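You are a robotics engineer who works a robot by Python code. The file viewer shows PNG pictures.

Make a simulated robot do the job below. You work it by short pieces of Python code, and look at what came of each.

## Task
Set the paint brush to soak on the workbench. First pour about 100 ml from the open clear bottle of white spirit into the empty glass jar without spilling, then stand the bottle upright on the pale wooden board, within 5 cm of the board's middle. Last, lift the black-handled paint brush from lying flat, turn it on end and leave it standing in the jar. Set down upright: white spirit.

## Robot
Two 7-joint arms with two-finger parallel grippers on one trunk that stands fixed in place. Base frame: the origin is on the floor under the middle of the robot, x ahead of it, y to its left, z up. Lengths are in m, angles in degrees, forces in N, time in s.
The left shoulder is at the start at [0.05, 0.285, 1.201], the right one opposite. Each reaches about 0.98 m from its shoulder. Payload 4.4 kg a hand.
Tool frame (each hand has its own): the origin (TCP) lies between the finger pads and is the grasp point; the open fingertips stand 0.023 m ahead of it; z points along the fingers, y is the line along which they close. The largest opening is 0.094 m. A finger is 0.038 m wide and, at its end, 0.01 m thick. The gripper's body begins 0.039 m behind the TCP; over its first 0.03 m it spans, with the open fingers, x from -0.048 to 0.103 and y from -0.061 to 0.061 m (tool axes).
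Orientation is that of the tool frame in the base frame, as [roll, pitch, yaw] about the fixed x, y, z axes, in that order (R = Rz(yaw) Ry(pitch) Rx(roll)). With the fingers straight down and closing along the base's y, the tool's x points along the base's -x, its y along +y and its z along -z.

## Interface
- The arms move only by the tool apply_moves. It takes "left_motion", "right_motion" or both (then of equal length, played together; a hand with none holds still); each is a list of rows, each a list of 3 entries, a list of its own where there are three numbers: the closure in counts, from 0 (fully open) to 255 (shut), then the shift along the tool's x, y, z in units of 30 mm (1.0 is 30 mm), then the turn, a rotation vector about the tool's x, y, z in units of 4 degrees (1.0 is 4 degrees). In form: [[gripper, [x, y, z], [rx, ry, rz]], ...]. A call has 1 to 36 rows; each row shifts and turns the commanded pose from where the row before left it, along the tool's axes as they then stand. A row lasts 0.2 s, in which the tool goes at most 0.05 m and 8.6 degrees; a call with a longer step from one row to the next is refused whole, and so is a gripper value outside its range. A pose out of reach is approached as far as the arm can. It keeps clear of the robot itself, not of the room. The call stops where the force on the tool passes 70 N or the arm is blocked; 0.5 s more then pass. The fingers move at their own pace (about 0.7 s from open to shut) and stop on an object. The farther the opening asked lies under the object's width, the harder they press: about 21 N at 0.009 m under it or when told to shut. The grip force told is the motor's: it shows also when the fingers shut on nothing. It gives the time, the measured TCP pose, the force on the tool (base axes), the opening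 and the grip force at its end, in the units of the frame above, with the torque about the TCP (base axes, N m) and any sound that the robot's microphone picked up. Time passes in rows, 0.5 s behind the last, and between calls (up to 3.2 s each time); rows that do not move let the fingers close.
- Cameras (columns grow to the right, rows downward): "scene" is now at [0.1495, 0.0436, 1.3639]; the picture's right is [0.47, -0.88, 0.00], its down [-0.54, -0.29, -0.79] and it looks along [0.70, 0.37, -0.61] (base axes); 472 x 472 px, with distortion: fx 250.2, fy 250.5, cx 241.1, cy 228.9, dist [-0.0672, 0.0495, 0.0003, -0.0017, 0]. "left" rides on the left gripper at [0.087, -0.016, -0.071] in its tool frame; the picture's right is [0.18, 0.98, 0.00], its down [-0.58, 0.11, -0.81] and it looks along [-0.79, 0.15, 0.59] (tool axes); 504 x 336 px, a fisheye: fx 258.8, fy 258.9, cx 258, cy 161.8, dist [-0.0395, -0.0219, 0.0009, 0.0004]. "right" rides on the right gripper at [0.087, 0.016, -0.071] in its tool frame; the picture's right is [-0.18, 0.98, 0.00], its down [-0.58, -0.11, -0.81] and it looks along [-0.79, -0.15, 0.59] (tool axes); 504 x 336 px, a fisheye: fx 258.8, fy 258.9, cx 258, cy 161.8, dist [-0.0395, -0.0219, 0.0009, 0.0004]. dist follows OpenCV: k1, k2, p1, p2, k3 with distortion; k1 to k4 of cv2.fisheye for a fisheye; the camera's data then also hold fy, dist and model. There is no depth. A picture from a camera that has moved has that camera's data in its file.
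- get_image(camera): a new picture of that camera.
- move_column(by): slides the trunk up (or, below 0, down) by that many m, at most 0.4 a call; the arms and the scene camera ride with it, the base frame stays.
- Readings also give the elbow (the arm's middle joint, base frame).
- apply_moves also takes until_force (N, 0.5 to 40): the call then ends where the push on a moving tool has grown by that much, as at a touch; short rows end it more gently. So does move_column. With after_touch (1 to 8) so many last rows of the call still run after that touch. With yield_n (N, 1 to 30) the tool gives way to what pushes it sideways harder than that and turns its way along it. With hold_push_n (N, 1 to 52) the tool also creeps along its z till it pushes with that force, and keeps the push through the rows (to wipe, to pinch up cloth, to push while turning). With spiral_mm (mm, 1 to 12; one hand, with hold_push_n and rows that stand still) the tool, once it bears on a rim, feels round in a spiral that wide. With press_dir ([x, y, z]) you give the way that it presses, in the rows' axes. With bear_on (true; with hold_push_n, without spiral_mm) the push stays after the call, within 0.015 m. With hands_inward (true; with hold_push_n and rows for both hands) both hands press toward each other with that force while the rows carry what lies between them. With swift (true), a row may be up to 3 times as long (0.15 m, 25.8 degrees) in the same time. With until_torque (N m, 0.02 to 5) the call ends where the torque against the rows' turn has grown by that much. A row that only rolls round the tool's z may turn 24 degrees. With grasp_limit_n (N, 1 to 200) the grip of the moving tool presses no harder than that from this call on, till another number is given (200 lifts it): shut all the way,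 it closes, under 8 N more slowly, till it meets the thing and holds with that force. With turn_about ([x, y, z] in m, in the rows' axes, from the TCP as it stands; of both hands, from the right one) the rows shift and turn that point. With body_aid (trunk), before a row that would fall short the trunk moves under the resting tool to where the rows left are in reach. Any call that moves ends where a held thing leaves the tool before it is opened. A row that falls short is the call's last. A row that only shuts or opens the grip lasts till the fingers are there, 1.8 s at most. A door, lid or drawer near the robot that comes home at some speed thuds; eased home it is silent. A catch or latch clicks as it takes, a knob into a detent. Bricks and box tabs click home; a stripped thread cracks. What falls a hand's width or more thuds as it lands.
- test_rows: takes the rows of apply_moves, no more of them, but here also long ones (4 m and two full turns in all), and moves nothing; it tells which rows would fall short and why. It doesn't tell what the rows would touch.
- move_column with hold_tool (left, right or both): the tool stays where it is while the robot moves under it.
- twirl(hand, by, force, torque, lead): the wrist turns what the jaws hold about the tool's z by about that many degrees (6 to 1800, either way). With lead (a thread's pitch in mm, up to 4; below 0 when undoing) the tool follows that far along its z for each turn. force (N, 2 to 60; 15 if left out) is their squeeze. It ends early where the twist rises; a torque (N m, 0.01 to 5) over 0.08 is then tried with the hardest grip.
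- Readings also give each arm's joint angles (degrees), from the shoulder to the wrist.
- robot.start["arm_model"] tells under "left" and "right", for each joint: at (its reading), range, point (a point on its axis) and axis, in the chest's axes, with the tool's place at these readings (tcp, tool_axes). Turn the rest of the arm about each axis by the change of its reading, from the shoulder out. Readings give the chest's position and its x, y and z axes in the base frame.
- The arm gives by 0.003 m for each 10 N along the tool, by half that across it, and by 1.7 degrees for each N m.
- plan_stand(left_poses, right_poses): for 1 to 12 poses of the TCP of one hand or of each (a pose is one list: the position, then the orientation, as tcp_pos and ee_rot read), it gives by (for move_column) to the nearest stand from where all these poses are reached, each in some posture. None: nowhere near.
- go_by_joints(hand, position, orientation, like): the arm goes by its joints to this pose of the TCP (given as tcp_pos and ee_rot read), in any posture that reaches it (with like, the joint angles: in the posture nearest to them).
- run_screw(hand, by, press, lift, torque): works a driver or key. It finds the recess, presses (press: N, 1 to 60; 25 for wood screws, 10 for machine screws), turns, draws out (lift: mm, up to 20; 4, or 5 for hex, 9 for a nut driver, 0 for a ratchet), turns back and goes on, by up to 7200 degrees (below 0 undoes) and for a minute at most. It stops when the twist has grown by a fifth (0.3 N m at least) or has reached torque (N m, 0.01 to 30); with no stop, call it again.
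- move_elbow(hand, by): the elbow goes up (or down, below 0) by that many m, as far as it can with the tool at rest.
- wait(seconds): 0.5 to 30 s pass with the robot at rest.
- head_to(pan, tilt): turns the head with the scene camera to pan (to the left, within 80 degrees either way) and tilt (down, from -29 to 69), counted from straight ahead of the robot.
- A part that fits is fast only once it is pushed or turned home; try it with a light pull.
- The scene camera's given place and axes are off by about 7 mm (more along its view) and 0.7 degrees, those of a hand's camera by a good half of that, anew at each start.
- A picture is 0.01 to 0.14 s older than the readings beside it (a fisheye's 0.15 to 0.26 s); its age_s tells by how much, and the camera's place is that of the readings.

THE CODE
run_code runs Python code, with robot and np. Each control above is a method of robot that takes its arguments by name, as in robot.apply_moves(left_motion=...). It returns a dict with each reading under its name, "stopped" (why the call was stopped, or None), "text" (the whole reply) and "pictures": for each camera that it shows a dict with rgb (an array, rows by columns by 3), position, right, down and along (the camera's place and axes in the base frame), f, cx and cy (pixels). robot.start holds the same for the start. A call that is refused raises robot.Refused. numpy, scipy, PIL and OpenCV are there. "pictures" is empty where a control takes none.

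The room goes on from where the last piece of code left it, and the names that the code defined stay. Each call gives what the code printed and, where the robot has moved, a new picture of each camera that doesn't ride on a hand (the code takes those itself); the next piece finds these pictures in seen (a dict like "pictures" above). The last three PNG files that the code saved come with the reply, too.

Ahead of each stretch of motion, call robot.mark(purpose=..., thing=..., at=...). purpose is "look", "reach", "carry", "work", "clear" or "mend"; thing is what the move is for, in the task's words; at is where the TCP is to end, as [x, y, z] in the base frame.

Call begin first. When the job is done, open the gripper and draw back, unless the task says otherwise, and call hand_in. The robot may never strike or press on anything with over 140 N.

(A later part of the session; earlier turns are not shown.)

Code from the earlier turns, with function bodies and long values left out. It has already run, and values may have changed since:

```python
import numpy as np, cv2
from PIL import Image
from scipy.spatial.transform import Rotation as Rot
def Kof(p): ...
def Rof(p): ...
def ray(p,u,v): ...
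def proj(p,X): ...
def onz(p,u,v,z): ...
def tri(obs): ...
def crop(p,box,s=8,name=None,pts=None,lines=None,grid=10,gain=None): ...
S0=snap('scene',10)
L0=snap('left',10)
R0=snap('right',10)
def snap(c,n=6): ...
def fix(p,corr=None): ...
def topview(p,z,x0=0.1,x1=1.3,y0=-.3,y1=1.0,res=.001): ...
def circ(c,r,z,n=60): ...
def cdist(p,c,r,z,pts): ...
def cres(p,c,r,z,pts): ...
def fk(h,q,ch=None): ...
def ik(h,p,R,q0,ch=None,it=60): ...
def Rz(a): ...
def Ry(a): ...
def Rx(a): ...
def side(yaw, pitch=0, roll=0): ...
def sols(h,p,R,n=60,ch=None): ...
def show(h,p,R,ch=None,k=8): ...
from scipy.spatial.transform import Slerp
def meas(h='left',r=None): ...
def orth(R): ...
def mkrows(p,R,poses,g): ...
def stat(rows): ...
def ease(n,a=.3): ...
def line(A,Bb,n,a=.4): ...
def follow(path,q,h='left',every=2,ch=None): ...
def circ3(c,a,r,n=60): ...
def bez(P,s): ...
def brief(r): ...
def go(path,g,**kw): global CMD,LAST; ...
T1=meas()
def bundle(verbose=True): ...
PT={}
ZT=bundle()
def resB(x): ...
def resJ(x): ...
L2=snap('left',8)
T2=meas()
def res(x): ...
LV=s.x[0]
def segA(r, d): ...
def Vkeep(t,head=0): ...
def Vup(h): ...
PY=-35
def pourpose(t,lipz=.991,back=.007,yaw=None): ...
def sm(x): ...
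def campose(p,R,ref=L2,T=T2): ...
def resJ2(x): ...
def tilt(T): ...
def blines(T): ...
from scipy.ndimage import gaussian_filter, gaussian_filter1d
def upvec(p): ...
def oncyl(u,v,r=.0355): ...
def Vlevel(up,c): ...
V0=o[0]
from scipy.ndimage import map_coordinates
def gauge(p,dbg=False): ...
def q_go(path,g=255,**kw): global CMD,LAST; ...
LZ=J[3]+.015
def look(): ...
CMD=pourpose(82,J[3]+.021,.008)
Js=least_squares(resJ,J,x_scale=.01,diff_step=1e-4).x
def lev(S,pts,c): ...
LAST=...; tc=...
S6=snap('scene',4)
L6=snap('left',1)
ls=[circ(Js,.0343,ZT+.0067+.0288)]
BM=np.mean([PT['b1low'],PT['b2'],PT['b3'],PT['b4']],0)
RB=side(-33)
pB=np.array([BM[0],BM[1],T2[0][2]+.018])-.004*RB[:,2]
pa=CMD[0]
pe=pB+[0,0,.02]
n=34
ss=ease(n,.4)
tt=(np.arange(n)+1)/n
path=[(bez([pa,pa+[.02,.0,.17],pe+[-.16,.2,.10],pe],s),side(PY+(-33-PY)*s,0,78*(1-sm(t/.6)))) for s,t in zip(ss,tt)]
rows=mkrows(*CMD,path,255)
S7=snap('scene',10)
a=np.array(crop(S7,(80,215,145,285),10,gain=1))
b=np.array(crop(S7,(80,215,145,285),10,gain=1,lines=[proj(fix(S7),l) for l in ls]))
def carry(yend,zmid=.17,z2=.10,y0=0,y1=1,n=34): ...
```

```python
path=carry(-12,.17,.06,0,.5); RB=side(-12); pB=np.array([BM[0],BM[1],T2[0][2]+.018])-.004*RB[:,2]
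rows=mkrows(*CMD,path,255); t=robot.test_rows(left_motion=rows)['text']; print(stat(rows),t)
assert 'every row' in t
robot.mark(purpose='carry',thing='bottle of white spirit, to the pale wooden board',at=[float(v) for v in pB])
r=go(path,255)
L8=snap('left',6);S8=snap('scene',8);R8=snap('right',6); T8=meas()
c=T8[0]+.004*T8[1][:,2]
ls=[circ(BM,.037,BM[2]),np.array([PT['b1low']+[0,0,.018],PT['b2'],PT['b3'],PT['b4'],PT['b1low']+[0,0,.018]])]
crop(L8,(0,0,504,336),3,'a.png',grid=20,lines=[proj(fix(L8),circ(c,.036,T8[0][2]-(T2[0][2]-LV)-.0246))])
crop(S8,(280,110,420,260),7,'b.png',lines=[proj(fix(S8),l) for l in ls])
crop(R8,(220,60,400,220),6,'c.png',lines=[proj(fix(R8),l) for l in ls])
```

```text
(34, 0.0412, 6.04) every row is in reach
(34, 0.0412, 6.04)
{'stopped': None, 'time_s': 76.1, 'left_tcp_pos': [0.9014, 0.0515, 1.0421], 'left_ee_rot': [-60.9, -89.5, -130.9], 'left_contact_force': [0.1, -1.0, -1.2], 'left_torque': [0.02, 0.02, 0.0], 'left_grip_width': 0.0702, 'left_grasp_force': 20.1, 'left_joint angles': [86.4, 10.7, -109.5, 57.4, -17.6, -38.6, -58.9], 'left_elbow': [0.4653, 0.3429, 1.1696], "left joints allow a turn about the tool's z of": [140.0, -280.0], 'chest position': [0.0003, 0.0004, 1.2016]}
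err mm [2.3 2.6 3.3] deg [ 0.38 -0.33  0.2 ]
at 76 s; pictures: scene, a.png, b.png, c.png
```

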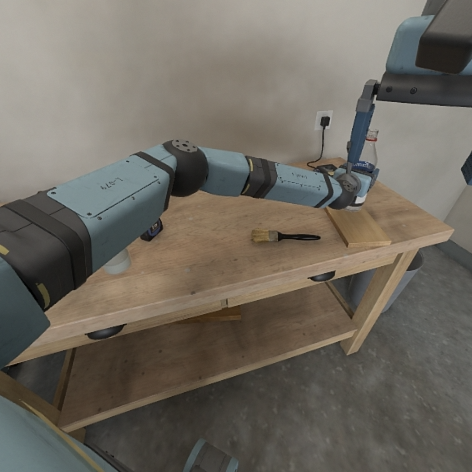

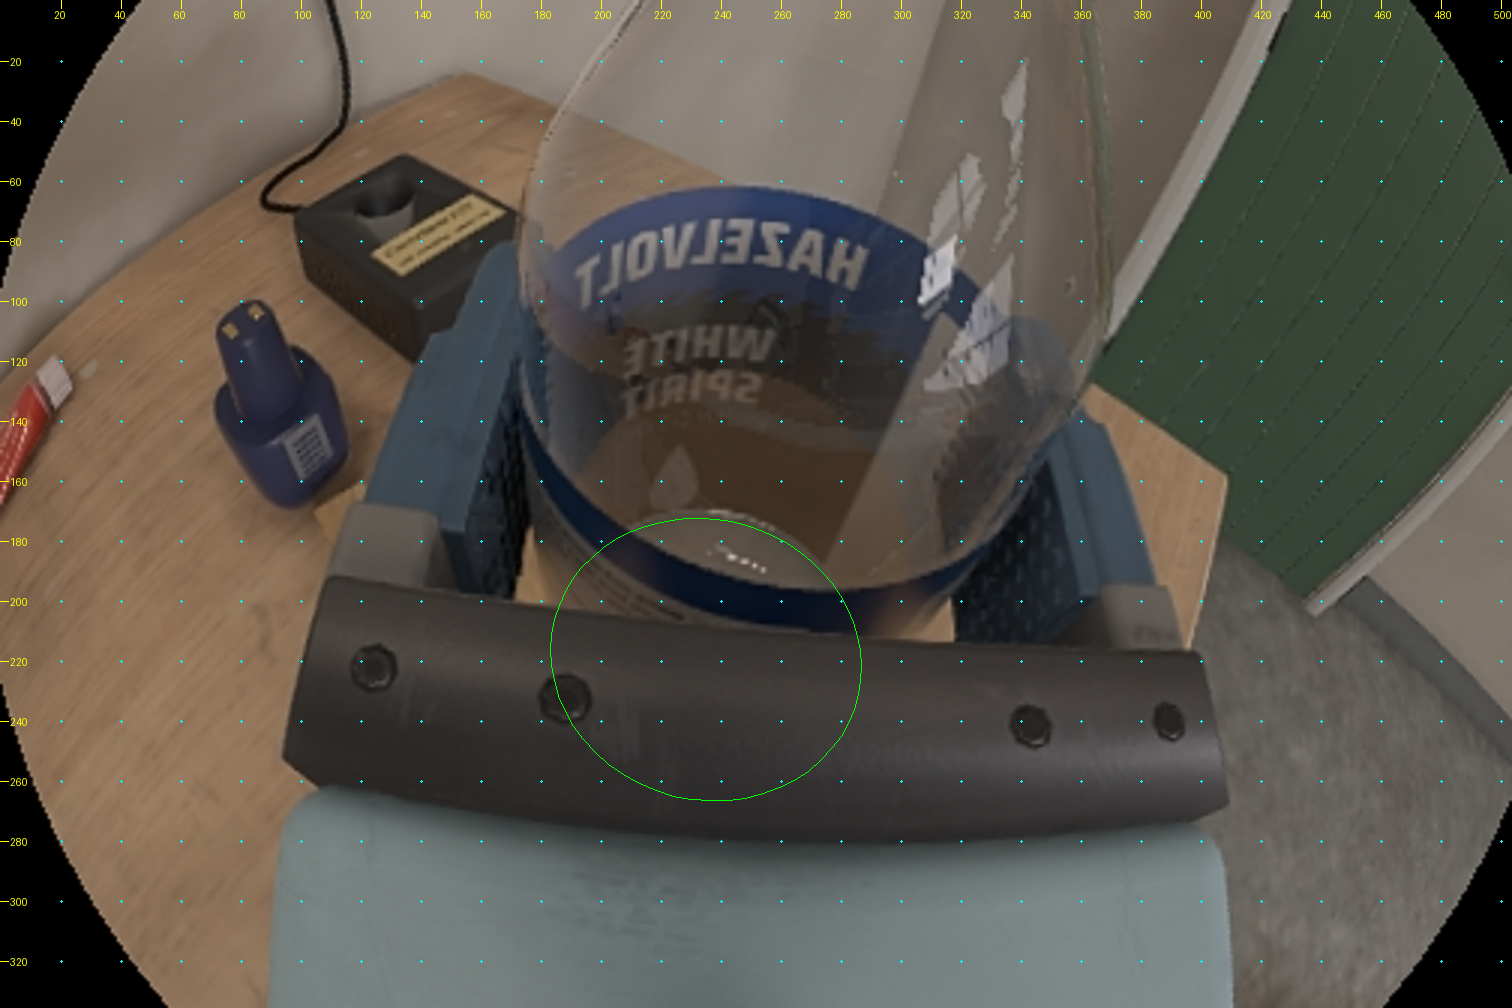

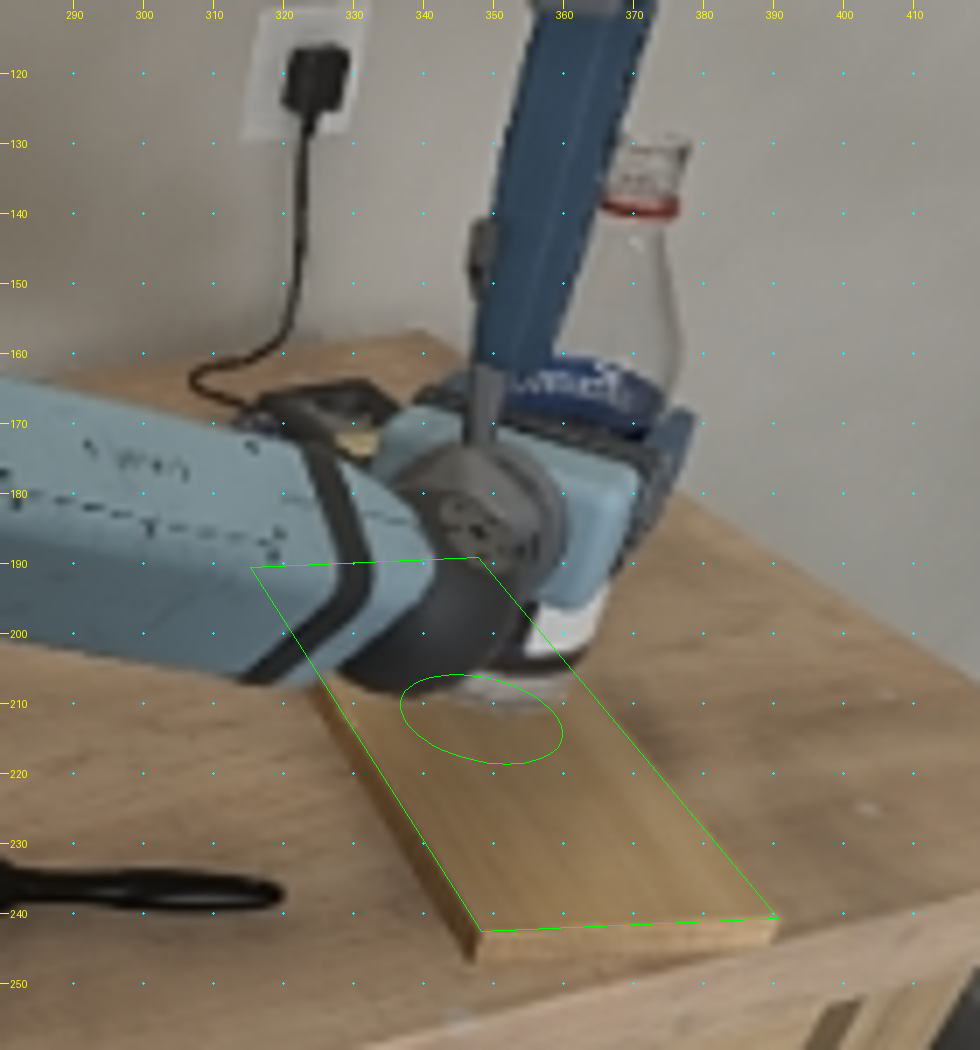

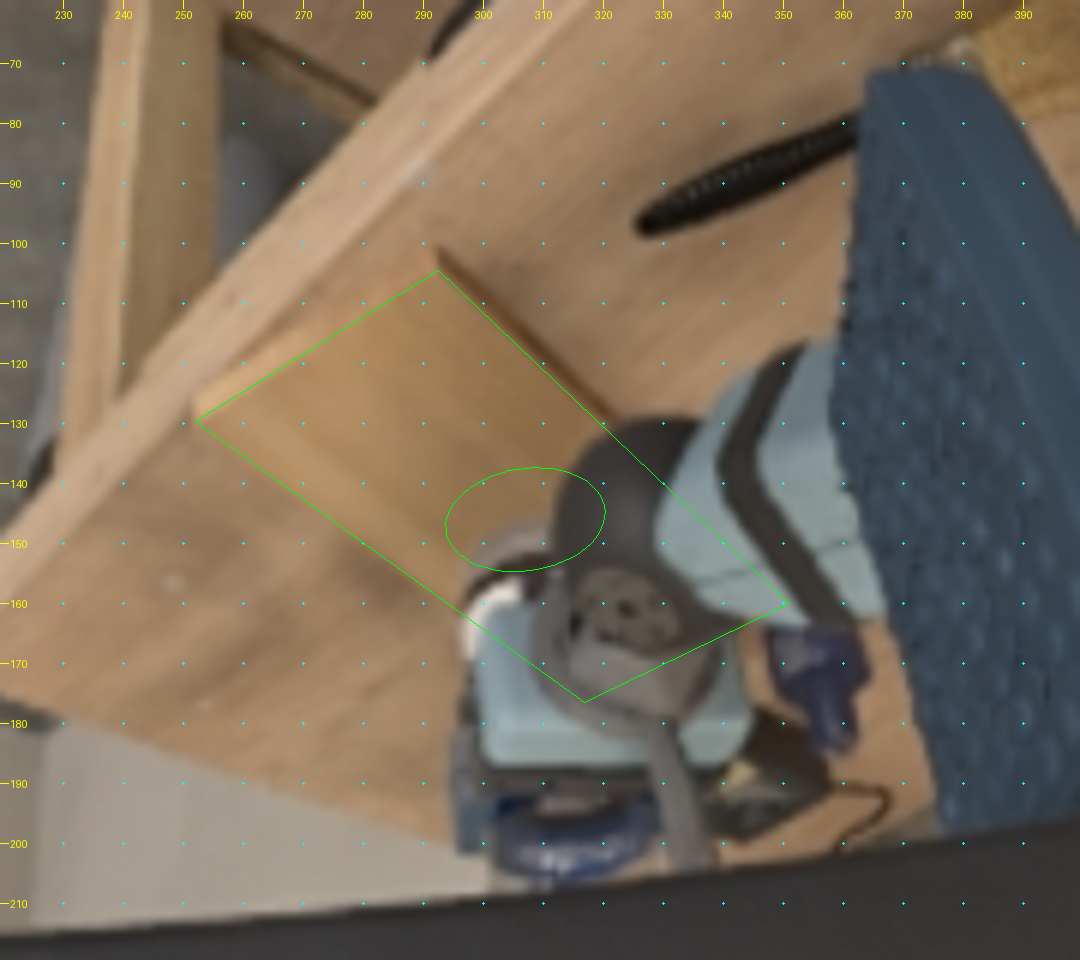

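```python
CMD=meas()
robot.mark(purpose='carry',thing='bottle of white spirit, onto the pale wooden board',at=[float(v) for v in pB])
pa=CMD[0]; RBf=Rz(8)@T2[1]
zs=[pa[2]-.004,pa[2]-.009,pa[2]-.014,pa[2]-.018]+list(np.arange(pa[2]-.020,pB[2]-.009,-.0015))
sl=Slerp([0,1],Rot.from_matrix([CMD[1],RBf]))
path=[(np.r_[(pa+(pB-pa)*min(1,(i+1)/3))[:2],z],sl(min(1,(i+1)/3)).as_matrix()) for i,z in enumerate(zs)]
r=go(path,255,until_force=3.0)
print(r['text'][:300])
S9=snap('scene',6);R9=snap('right',6)
crop(S9,(280,110,420,260),6,'b.png',lines=[proj(fix(S9),l) for l in ls])
crop(R9,(220,60,400,220),5,'c.png',lines=[proj(fix(R9),l) for l in ls])
a=topview(S0,ZT+.009,.62,.80,.06,.33,.0004); b=topview(L0,ZT+.009,.62,.80,.06,.33,.0004); c=topview(R0,ZT+.009,.62,.80,.06,.33,.0004); d=topview(L2,ZT+.009,.62,.80,.06,.33,.0004)
Image.fromarray(np.vstack([np.hstack([a,b]),np.hstack([c,d])])).save('a.png')
```

```text
(13, 0.0051, 0.13)
{'stopped': "stopped in row 10 (left hand): the force on the tool changed by as much as was asked; the commanded pose now lies on the row's line, as far along as the tool got", 'time_s': 78.7, 'left_tcp_pos': [0.8985, 0.0494, 1.0179], 'left_ee_rot': [48.8, -89.7, 119.4], 'left_contact_force': [1.1, 0.2, -0.2], 'left_torque': [0.02, -0.09, -0.04], 'left_grip_width': 0.0702, 'left_grasp_force': 20.4, 'left_joint angles': [84.1, 10.1, -108.9, 56.4, -20.4, -39.2, -56.9], 'left_elbow': [0.465, 0.3407, 1.151], "left joints allow a turn about the tool's z of": [140.0, -280.0], 'chest position': [0.0009, 0.0007, 1.2008], 'stopped in row 10 (left hand)': "the force on the tool changed by as much as was asked; the commanded pose now lies on the row's line, as far along as the tool got"}
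err mm [-0.6  0.5  7.8] deg [-0.3   0.05  0.1 ]
time_s: 78.7
left_tcp_pos: [0.8985, 0.0494, 1.0179]
left_ee_rot: [48.8, -89.7, 119.4]
left_contact_force: [1.1, 0.2, -0.2]
left_torque: [0.02, -0.09, -0.04]
left_grip_width: 0.0702
left_grasp_force: 20.4
left_joint angles: [84.1, 10.1, -108.9, 56.4, -20.4, -39.2, -56.9]
left_elbow: [0.465, 0.3407, 1
at 79 s; pictures: scene, b.png, c.png, a.png
```

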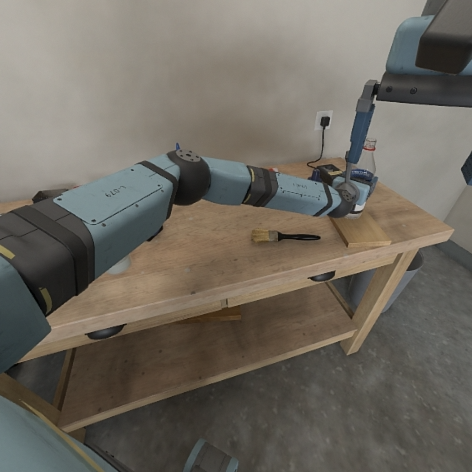

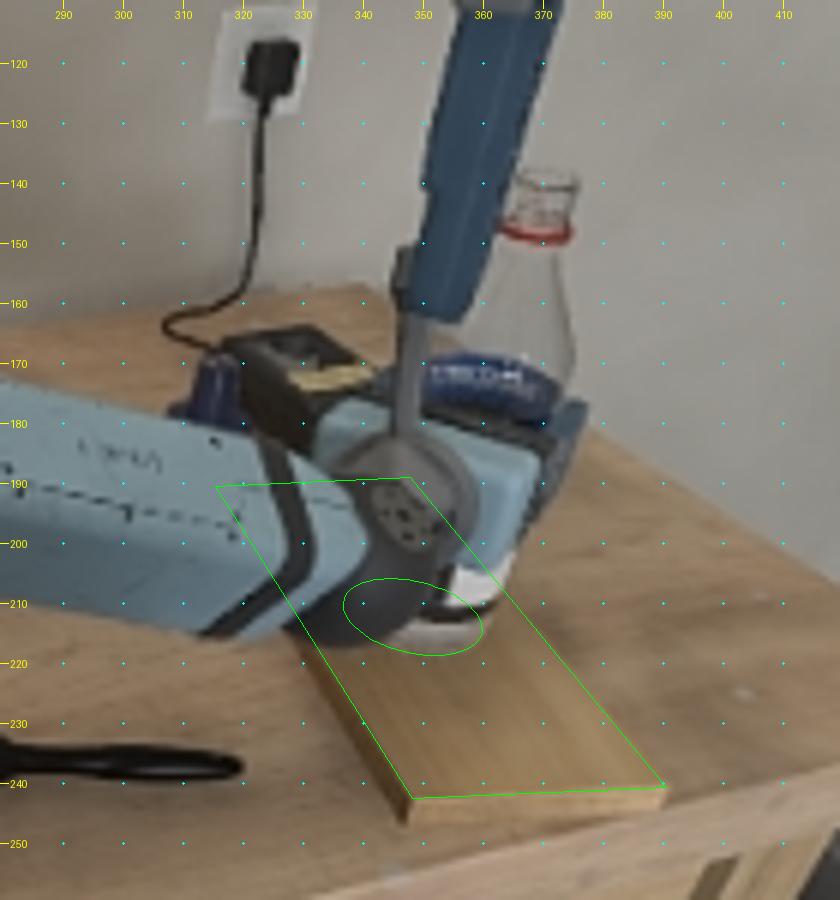

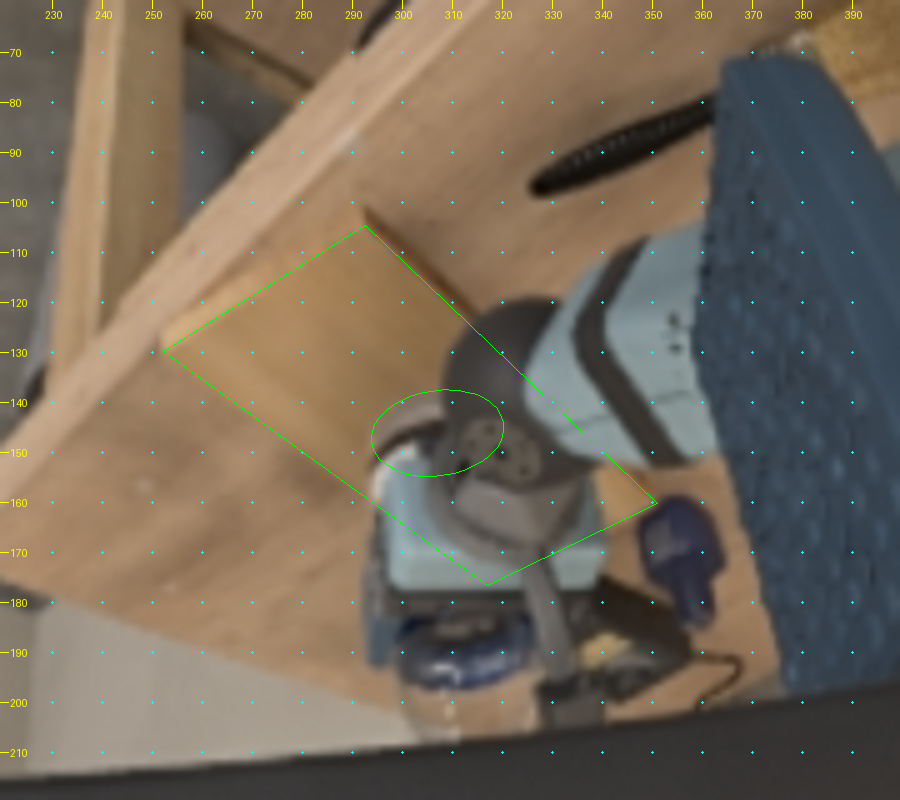

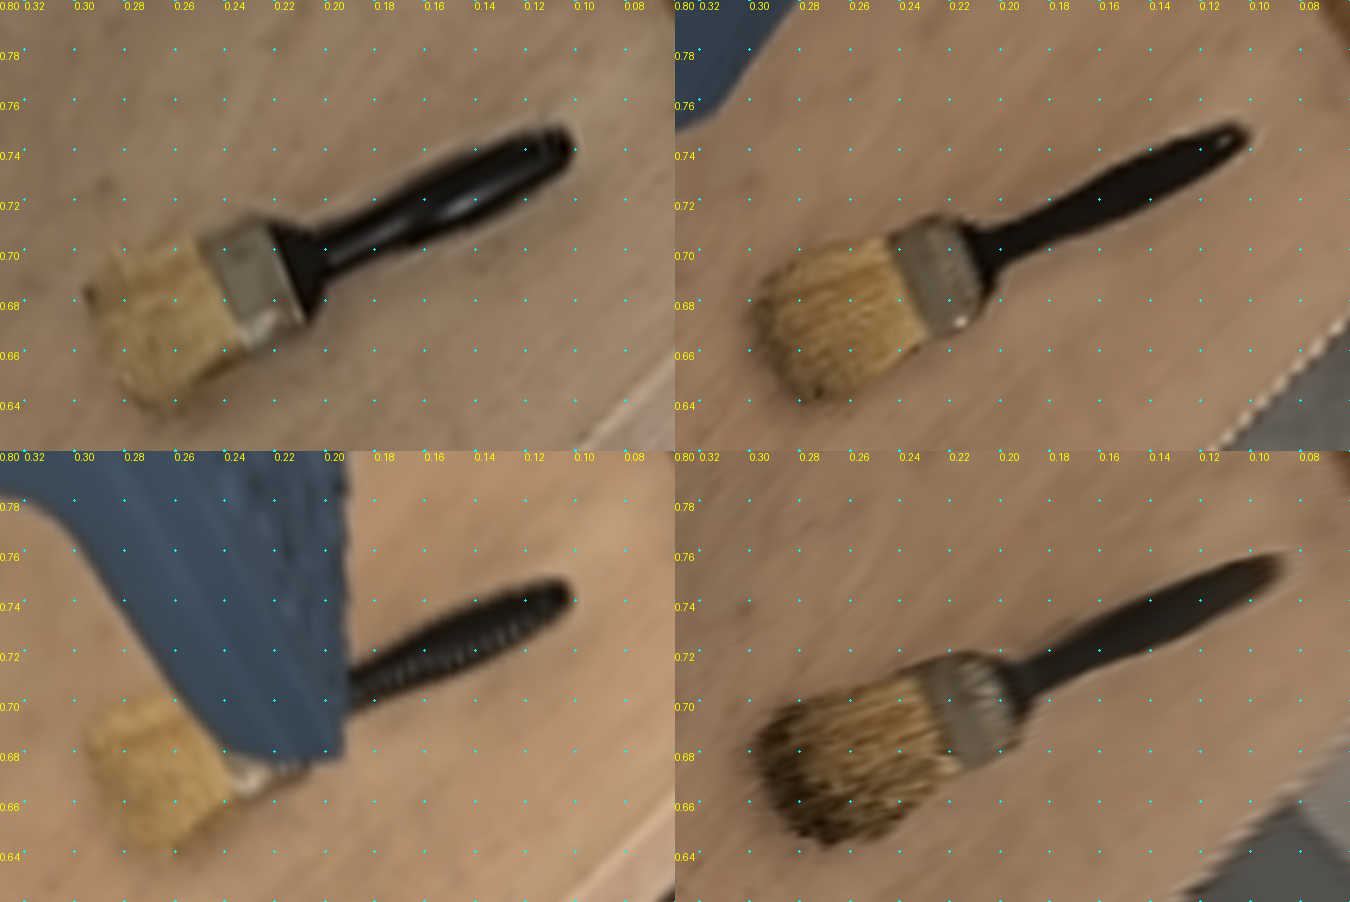

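```python
BY=-66.4; RBR=side(BY,90); pbr=np.array([.7235,.148,ZT+.025]); pov=pbr+[0,0,.055]
CMD=meas(); pa,Ra=CMD; qa=np.array(LAST['left_joint angles'])
pm=pa-.10*Ra[:,2]+[0,0,.005]
qm,e=ik('left',pm,Ra,qa); qe,e2=ik('left',pov,RBR,[92,22,-103,70,-88,85,-21]); print(np.round(qm),np.round(qe),e,e2)
qa2,_=ik('left',pa,Ra,qa)
n=26; path=[]
for i in range(n):
    t=(i+1)/n; a=sm(t/.36); b=np.interp(np.clip((t-.2)/.8,0,1),np.linspace(0,1,101),np.r_[0,ease(100,.3)])
    x,R,pts,_=fk('left',qa2+(qm-qa2)*a+(qe-qm)*b); path.append((x,orth(R)))
path[-1]=(pov,RBR)
for p,R in path[1::2]:
    cs=[p+R@v for v in ([0,.047,.023],[0,-.047,.023],[.103,0,-.055],[.02,.061,-.04],[.02,-.061,-.04])]
    print(np.round(p,3),np.round(R[:,2],2),'clear',np.round([np.linalg.norm((c-BM)[:2])-.037 for c in cs],3))
q=follow(path,qa,every=3)
rest=line((pov,RBR),(pbr,RBR),1)+[(pbr+[0,0,.1],RBR),(np.array([.6,.33,1.12]),side(-60,45)),(np.array([.39,.565,1.15]),side(-55,0)),(np.array([.39,.565,1.03]),side(-55,0)),(np.array([.41,.535,1.03]),side(-55,15))]
rows=mkrows(pa,Ra,path,0); print(stat(rows)); print(robot.test_rows(left_motion=mkrows(pa,Ra,path+rest,0))['text'])
follow(rest,q,every=1)
```

```text
[  87.   21. -110.   82.  -18.  -53.  -62.] [  89.   22. -101.   70.  -87.   79.  -19.] 2.2645460835065228e-05 3.766215481984959e-06
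[0.889 0.051 1.018] [ 0.98 -0.21  0.  ] clear [0.011 0.011 0.033 0.045 0.045]
[0.864 0.056 1.018] [ 0.98 -0.21  0.01] clear [0.014 0.012 0.059 0.064 0.063]
[0.833 0.061 1.02 ] [ 0.98 -0.22  0.01] clear [0.033 0.028 0.09  0.092 0.089]
[0.807 0.05  1.026] [ 0.94 -0.33 -0.  ] clear [0.066 0.034 0.112 0.123 0.098]
[0.794 0.024 1.03 ] [ 0.85 -0.52 -0.04] clear [0.1   0.028 0.115 0.146 0.083]
[0.781 0.    1.025] [ 0.7  -0.7  -0.14] clear [0.133 0.042 0.116 0.165 0.07 ]
[ 0.764 -0.01   1.012] [ 0.54 -0.79 -0.3 ] clear [0.158 0.064 0.122 0.181 0.07 ]
[ 0.749 -0.004  0.993] [ 0.38 -0.79 -0.49] clear [0.172 0.078 0.128 0.191 0.073]
[0.736 0.018 0.973] [ 0.24 -0.69 -0.69] clear [0.177 0.084 0.13  0.195 0.077]
[0.729 0.054 0.958] [ 0.14 -0.5  -0.86] clear [0.18  0.09  0.124 0.195 0.082]
[0.725 0.099 0.952] [ 0.06 -0.26 -0.96] clear [0.185 0.108 0.113 0.195 0.095]
[0.724 0.135 0.955] [ 0.02 -0.07 -1.  ] clear [0.195 0.133 0.104 0.196 0.112]
[0.724 0.148 0.957] [ 0. -0. -1.] clear [0.2   0.144 0.101 0.197 0.12 ]
2 [0.878 0.053 1.018] [  85.   13. -109.   62.  -20.  -42.  -58.] 0.0 el [0.46 0.36 1.16] wr [0.72 0.09 1.02]
5 [0.833 0.061 1.02 ] [  86.   18. -110.   74.  -19.  -48.  -60.] 0.0 el [0.45 0.4  1.16] wr [0.67 0.1  1.02]
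8 [0.799 0.038 1.029] [  87.   21. -110.   81.  -25.  -39.  -57.] 0.0 el [0.45 0.42 1.17] wr [0.65 0.11 1.03]
11 [0.781 0.    1.025] [  87.   22. -107.   79.  -37.  -16.  -50.] 0.0001 el [0.45 0.42 1.18] wr [0.67 0.11 1.05]
14 [ 0.756 -0.009  1.003] [  89.   21. -108.   77.  -40.    7.  -50.] 0.0 el [0.45 0.42 1.19] wr [0.68 0.12 1.07]
17 [0.736 0.018 0.973] [  97.   19. -119.   74.  -40.   25.  -46.] 0.0 el [0.45 0.4  1.24] wr [0.7  0.13 1.08]
20 [0.727 0.077 0.954] [ 105.   14. -132.   72.  -43.   41.  -38.] 0.0 el [0.45 0.37 1.29] wr [0.71 0.14 1.1 ]
23 [0.724 0.135 0.955] [ 110.   10. -142.   71.  -46.   53.  -31.] 0.0 el [0.45 0.35 1.33] wr [0.72 0.15 1.12]
25 [0.724 0.148 0.957] [ 111.    9. -144.   70.  -46.   56.  -29.] 0.0001 el [0.44 0.34 1.33] wr [0.72 0.15 1.12]
(26, 0.0227, 8.02)
every row is in reach
0 [0.724 0.148 0.902] [ 106.    8. -145.   68.  -47.   52.  -29.] 0.0 el [0.46 0.33 1.3 ] wr [0.72 0.15 1.06]
1 [0.724 0.148 1.002] [ 115.   10. -143.   71.  -45.   59.  -30.] 0.0001 el [0.43 0.35 1.36] wr [0.72 0.15 1.16]
2 [0.6  0.33 1.12] [ 133.   60. -139.  108.  -45.   35.  -42.] 0.0 el [0.22 0.64 1.34] wr [0.54 0.43 1.23]
3 [0.39  0.565 1.15 ] [ 144.  125. -126.  113.  -33.   63.  -66.] 0.0 el [-0.07  0.64  1.01] wr [0.3  0.7  1.15]
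4 [0.39  0.565 1.03 ] [ 145.  131. -138.  109.  -35.   65.  -80.] 0.0 el [-0.09  0.61  0.98] wr [0.3  0.7  1.03]
5 [0.41  0.535 1.03 ] [ 139.  122. -137.  114.  -45.   58.  -72.] 0.0001 el [-0.08  0.65  1.03] wr [0.32 0.66 1.07]
at 79 s; pictures: scene
```

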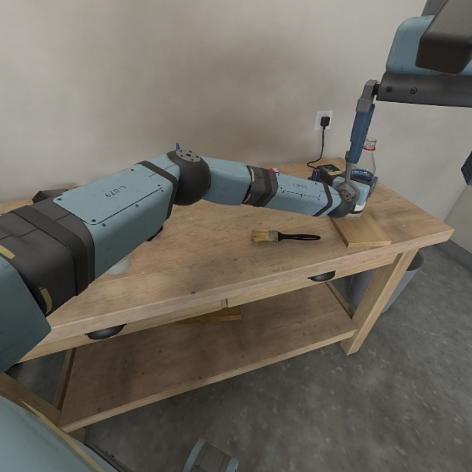

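```python
def es(t,t0,t1,a=.35): return float(np.interp(np.clip((t-t0)/(t1-t0),0,1),np.linspace(0,1,101),np.r_[0,ease(100,a)]))
def tobrush(y1,p0_,n=26):
    out=[]
    for i in range(n):
        t=(i+1)/n; s=es(t,0,1,.2)
        out.append((bez([pa,pa-.16*Ra[:,2]+[0,0,.0],pov+[0.005,-.05,.05],pov],s),side(-12+(BY+12)*es(t,.2,y1),90*es(t,p0_,1))))
    return out
for y1,p0_ in [(.55,.35),(.6,.35),(.65,.35),(.7,.35),(.6,.3)]:
    path=tobrush(y1,p0_); q=qa; mx=0; me=0
    for p,R in path:
        q2,e=ik('left',p,R,q); mx=max(mx,abs(q2-q).max()); me=max(me,e); q=q2
    cl=min(np.linalg.norm((p+R@v-BM)[:2])-.037 for p,R in path[6:] for v in ([0,.057,.023],[0,-.057,.023],[.103,0,-.055],[.02,.065,-.04],[.02,-.065,-.04]))
    print(y1,p0_,np.round(q),round(mx,1),round(me,4),np.round(fk('left',q)[2][3],2),round(cl,3),stat(mkrows(pa,Ra,path,0)),robot.test_rows(left_motion=mkrows(pa,Ra,path+rest,0))['text'])
```

```text
0.55 0.35 [ 110.   19. -147.   86. -164.  -11.   87.] 33.6 0.1928 [0.43 0.41 1.32] 0.049 (26, 0.0168, 8.87) every row is in reach
0.6 0.35 [ 87.  23. -96.  70. -90.  82. -18.] 23.0 0.0002 [0.44 0.43 1.18] 0.051 (26, 0.0168, 8.78) every row is in reach
0.65 0.35 [ 100.   19. -120.   70.  -71.   69.  -21.] 13.3 0.0002 [0.45 0.4  1.26] 0.052 (26, 0.0168, 8.87) every row is in reach
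0.7 0.35 [ 109.   11. -141.   70.  -50.   57.  -28.] 10.1 0.0002 [0.45 0.35 1.32] 0.052 (26, 0.0168, 8.85) every row is in reach
0.6 0.3 [ 102.   17. -124.   70.  -68.   66.  -22.] 13.6 0.0002 [0.45 0.4  1.27] 0.051 (26, 0.0168, 9.09) every row is in reach
at 79 s; pictures: scene
```

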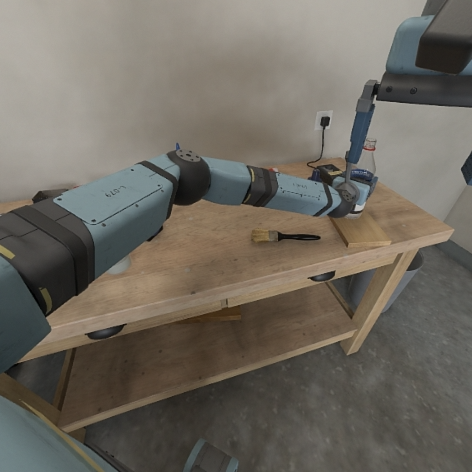

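```python
robot.mark(purpose='clear',thing='bottle of white spirit',at=[float(v) for v in pa])
CMD=(pa,Ra); r=go([(pa,Ra)],0)
assert r['left_grip_width']>.09
pa,Ra=CMD=meas()
path=tobrush(.66,.35,28)
rows=mkrows(pa,Ra,path,0); t=robot.test_rows(left_motion=rows)['text']; assert 'every row' in t
robot.mark(purpose='reach',thing='black-handled paint brush',at=[float(v) for v in pbr])
r=go(path,[0]*9+[int(140*sm(i/12)) for i in range(19)])
L10=snap('left',8);S10=snap('scene',8);R10=snap('right',6); T10=meas()
bd=RBR[:,0]; c0=np.array([.7235,.148,ZT+.008])
ls=[np.array([c0-.148*bd,c0,c0+.05*bd]),np.array([c0+.02*RBR[:,1],c0-.02*RBR[:,1]])]
crop(L10,(0,0,504,336),3,'a.png',grid=20,lines=[proj(fix(L10),l) for l in ls])
crop(S10,(240,120,400,260),7,'b.png')
crop(R10,(260,40,420,220),6,'c.png')
```

```text
(1, 0.0, 0.0)
{'stopped': None, 'time_s': 79.5, 'left_tcp_pos': [0.8985, 0.0493, 1.0178], 'left_ee_rot': [53.6, -89.8, 114.6], 'left_contact_force': [-0.1, 0.0, 0.1], 'left_mean force': [0.13, -0.16, -0.12], 'left_torque': [0.02, -0.01, -0.01], 'left_grip_width': 0.094, 'left_grasp_force': 0.0, 'left_joint angles': [84.1, 10.1, -108.9, 56.4, -20.3, -39.2, -57.0], 'left_elbow': [0.465, 0.3407, 1.151], "left joints allow a turn about the tool's z of": [140.0, -280.0], 'chest position': [0.0011, 0.0007, 1.2009]}
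err mm [ 0.  -0.1 -0.1] deg [ 0.08  0.06 -0.  ]
(28, 0.0157, 8.21)
{'stopped': None, 'time_s': 85.8, 'left_tcp_pos': [0.7238, 0.1477, 0.9579], 'left_ee_rot': [179.7, -0.4, -66.4], 'left_contact_force': [-0.4, -0.7, -0.6], 'left_torque': [-0.02, -0.02, 0.01], 'left_grip_width': 0.0432, 'left_grasp_force': 0.1, 'left_joint angles': [102.1, 17.3, -124.6, 70.3, -66.5, 65.7, -22.1], 'left_elbow': [0.4501, 0.3947, 1.2782], "left joints allow a turn about the tool's z of": [150.0, -200.0], 'chest position': [0.0011, 0.0007, 1.201]}
err mm [ 0.3 -0.3  0.6] deg [-0.49  0.11 -0.  ]
at 86 s; pictures: scene, a.png, b.png, c.png
```

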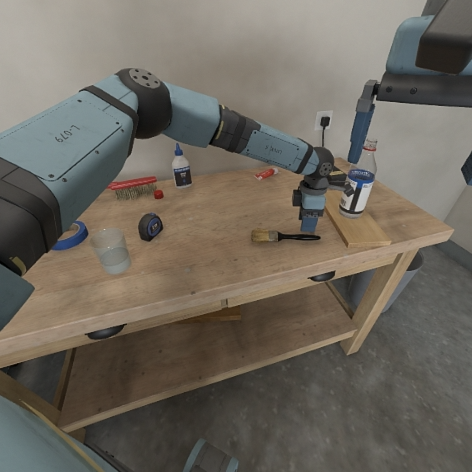

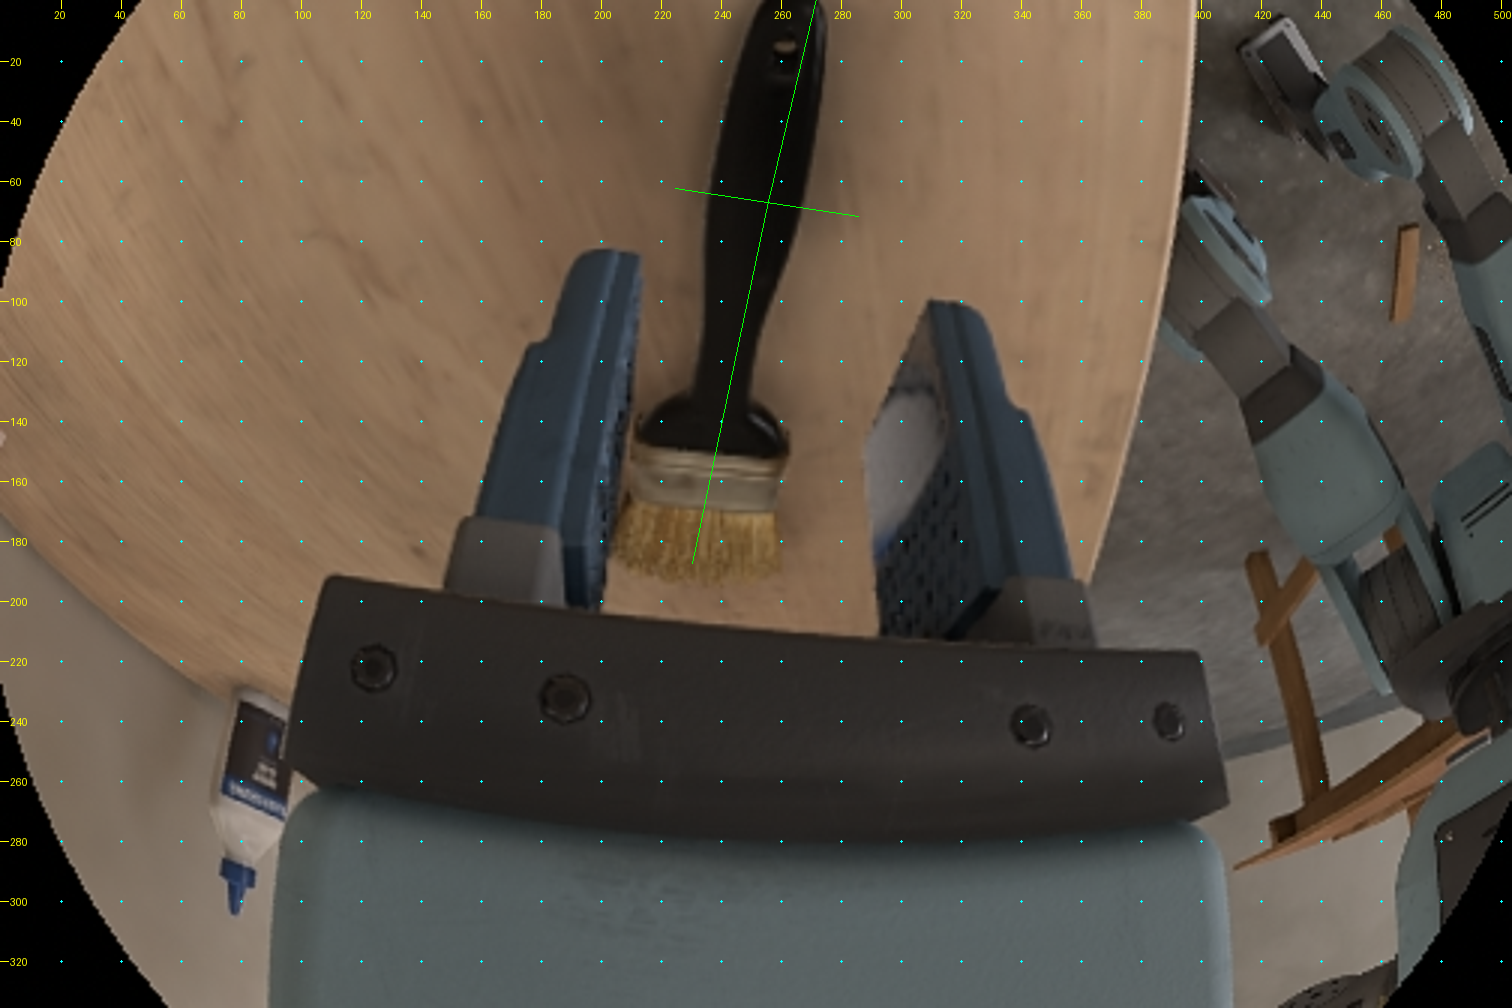

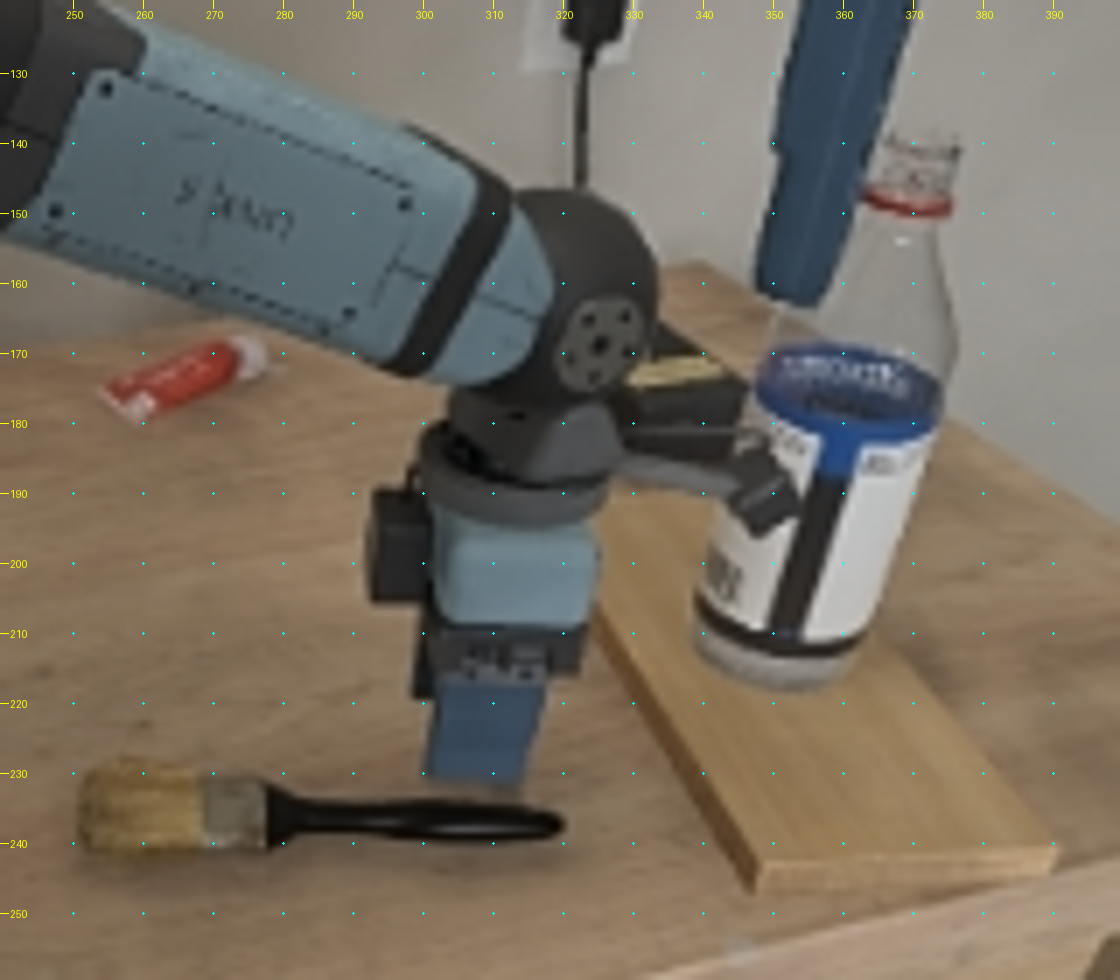

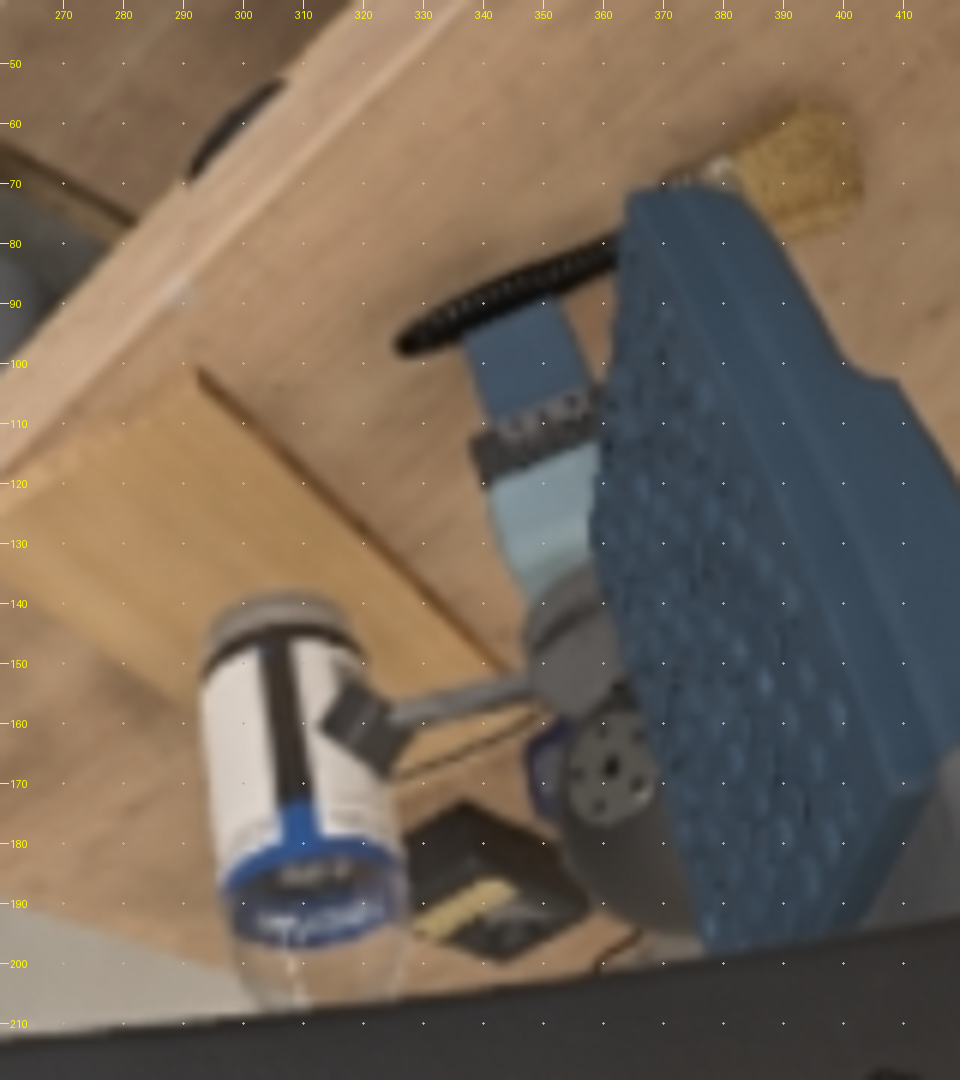

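```python
f=fix(L10); E=[((251,3),(274.5,6)),((240.5,35),(273,40)),((235.5,62),(267.5,67)),((234,90),(259,94)),((231.5,124),(250,127)),((211,147),(262.5,152)),((211,166),(259,171))]
C=[]
for a,b in E:
    A,Bq=onz(f,*a,ZT+.008),onz(f,*b,ZT+.008); C.append((A+Bq)/2); print(np.round(RBR.T@((A+Bq)/2-c0),4),round(np.linalg.norm(A-Bq),4))
print('tip',RBR.T@(onz(f,231,190,ZT+.014)-c0),np.linalg.norm(onz(f,203,184,ZT+.008)-onz(f,260,187,ZT+.008)))
C=np.array(C); m=C.mean(0); d=np.linalg.svd(C-m)[2][0]; d*=np.sign(d@bd); BY2=np.degrees(np.arctan2(d[1],d[0])); c1=m+d*((c0-m)@d); print(BY2,c1)
RBR=side(BY2,90); pbr=np.r_[c1[:2],ZT+.025]
CMD=meas(); robot.mark(purpose='reach',thing='black-handled paint brush',at=[float(v) for v in pbr])
r=go(line(CMD,(pbr+[0,0,.008],RBR),6),140)
L11=snap('left',8); T11=meas()
# bench height from the two hand pictures (wood grain)
def patch(p,z,a0,a1,b0,b1):
    A,Bq=np.meshgrid(np.arange(a0,a1,.0007),np.arange(b0,b1,.0007),indexing='ij'); P_=c1+A.reshape(-1,1)*RBR[:,0]+Bq.reshape(-1,1)*RBR[:,1]; P_[:,2]=z
    uv=proj(fix(p),P_); g=map_coordinates(p['rgb'].astype(float).mean(2),[uv[:,1],uv[:,0]],order=1).reshape(A.shape); g=gaussian_filter(g,1)-gaussian_filter(g,6); return g/g.std()
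for reg in [(-.04,.015,-.13,-.065),(-.04,.015,.06,.11)]:
    zs=np.arange(ZT-.01,ZT+.01,.0005); sc=[(patch(L10,z,*reg)*patch(L11,z,*reg)).mean() for z in zs]; print(zs[np.argmax(sc)],max(sc))
crop(L11,(0,0,504,336),3,'a.png',grid=20)
```

```text
[ 0.0435 -0.0041  0.    ] 0.0132
[ 0.0212 -0.0032  0.    ] 0.0197
[ 0.0012 -0.0028  0.    ] 0.0207
[-0.0218 -0.0023 -0.    ] 0.0176
[-0.0551 -0.0015 -0.    ] 0.0147
[-0.0845 -0.0008 -0.    ] 0.045
[-0.1128  0.0011 -0.    ] 0.0462
tip [-0.143   0.0007 -0.006 ] 0.060322413524192826
-64.70463296376442 [0.726  0.1492 0.8853]
(6, 0.0111, 0.41)
{'stopped': None, 'time_s': 87.2, 'left_tcp_pos': [0.7251, 0.1482, 0.9088], 'left_ee_rot': [-179.9, 0.1, -64.8], 'left_contact_force': [0.3, -0.9, 0.0], 'left_torque': [0.0, 0.01, 0.01], 'left_grip_width': 0.0432, 'left_grasp_force': 0.0, 'left_joint angles': [98.8, 15.8, -126.9, 68.4, -67.4, 62.3, -20.7], 'left_elbow': [0.4548, 0.3822, 1.2504], "left joints allow a turn about the tool's z of": [150.0, -200.0], 'chest position': [0.001, 0.0005, 1.2006]}
err mm [-0.9 -1.  -1.5] deg [ 0.13 -0.05 -0.1 ]
0.875341609451033 0.3694213305583819
0.8838416094510321 0.584443507322844
at 87 s; pictures: scene, a.png
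```

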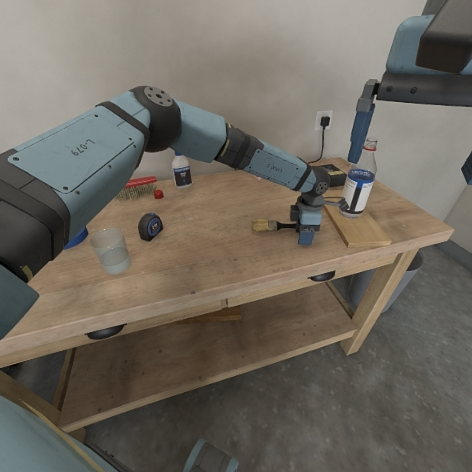

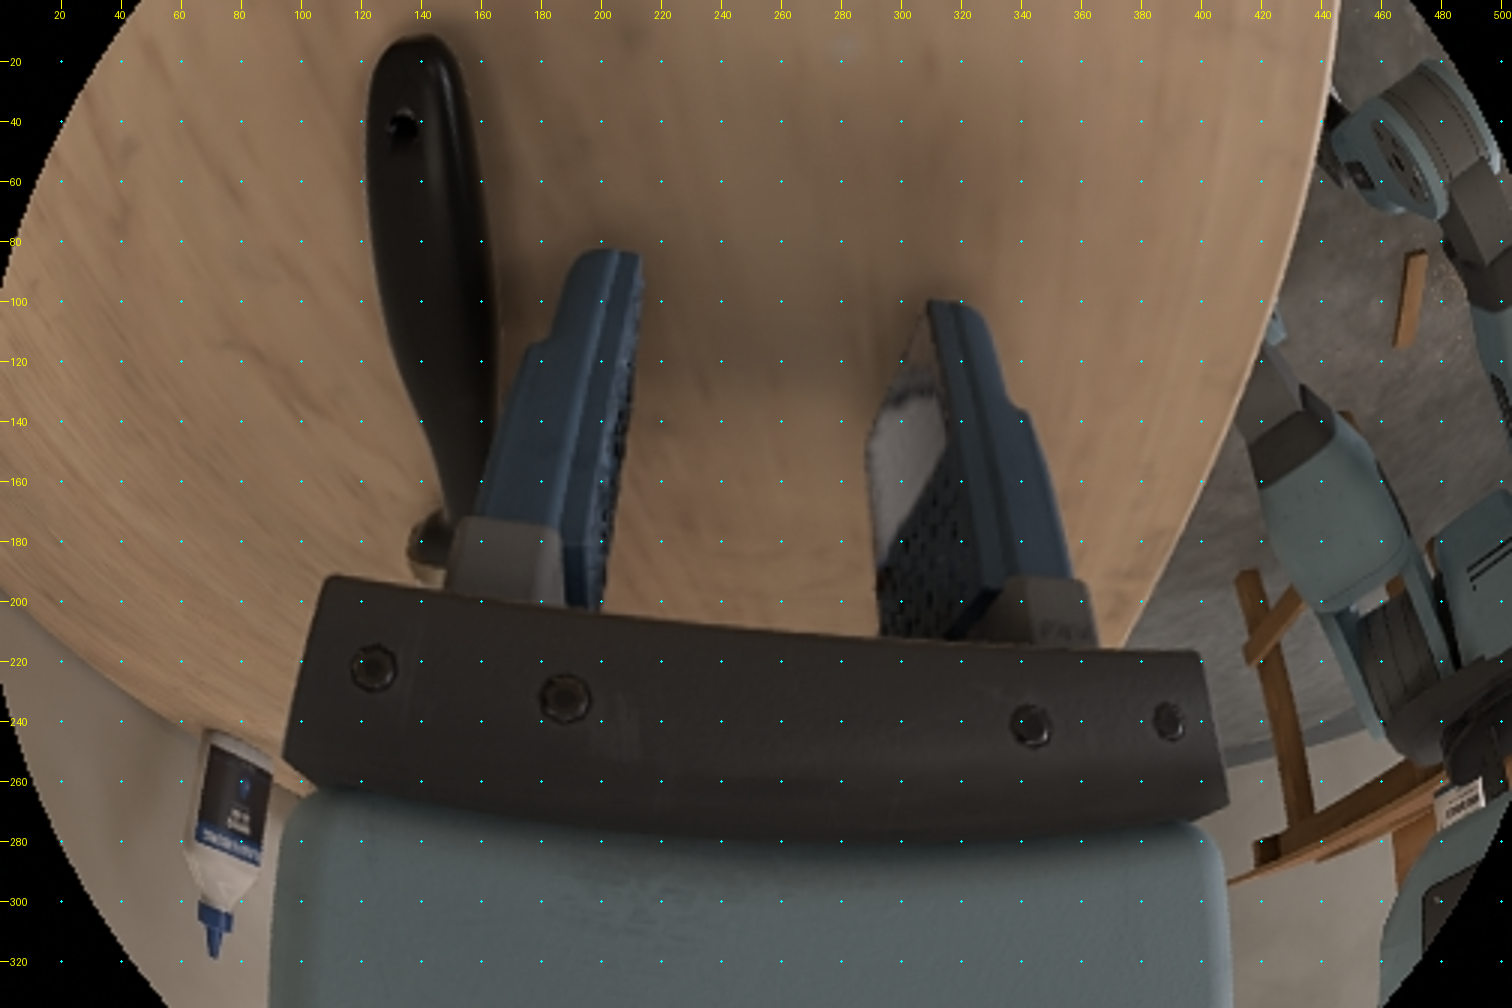

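```python
S11=snap('scene',8);R11=snap('right',8);L11b=snap('left',8)
print(np.abs(L11b['rgb'].astype(float)-L11['rgb']).mean())
a=topview(S11,ZT+.008,.64,.84,.06,.35,.0004); b=topview(L11b,ZT+.008,.64,.84,.06,.35,.0004); c=topview(R11,ZT+.008,.64,.84,.06,.35,.0004); d=topview(L10,ZT+.008,.64,.84,.06,.35,.0004)
Image.fromarray(np.vstack([np.hstack([a,b]),np.hstack([c,d])])).save('a.png')
crop(S11,(240,120,400,260),7,'b.png'); crop(L11b,(100,0,230,200),6,'c.png',gain=1)
```

```text
0.32004873708742754
at 87 s; pictures: a.png, b.png, c.png
```

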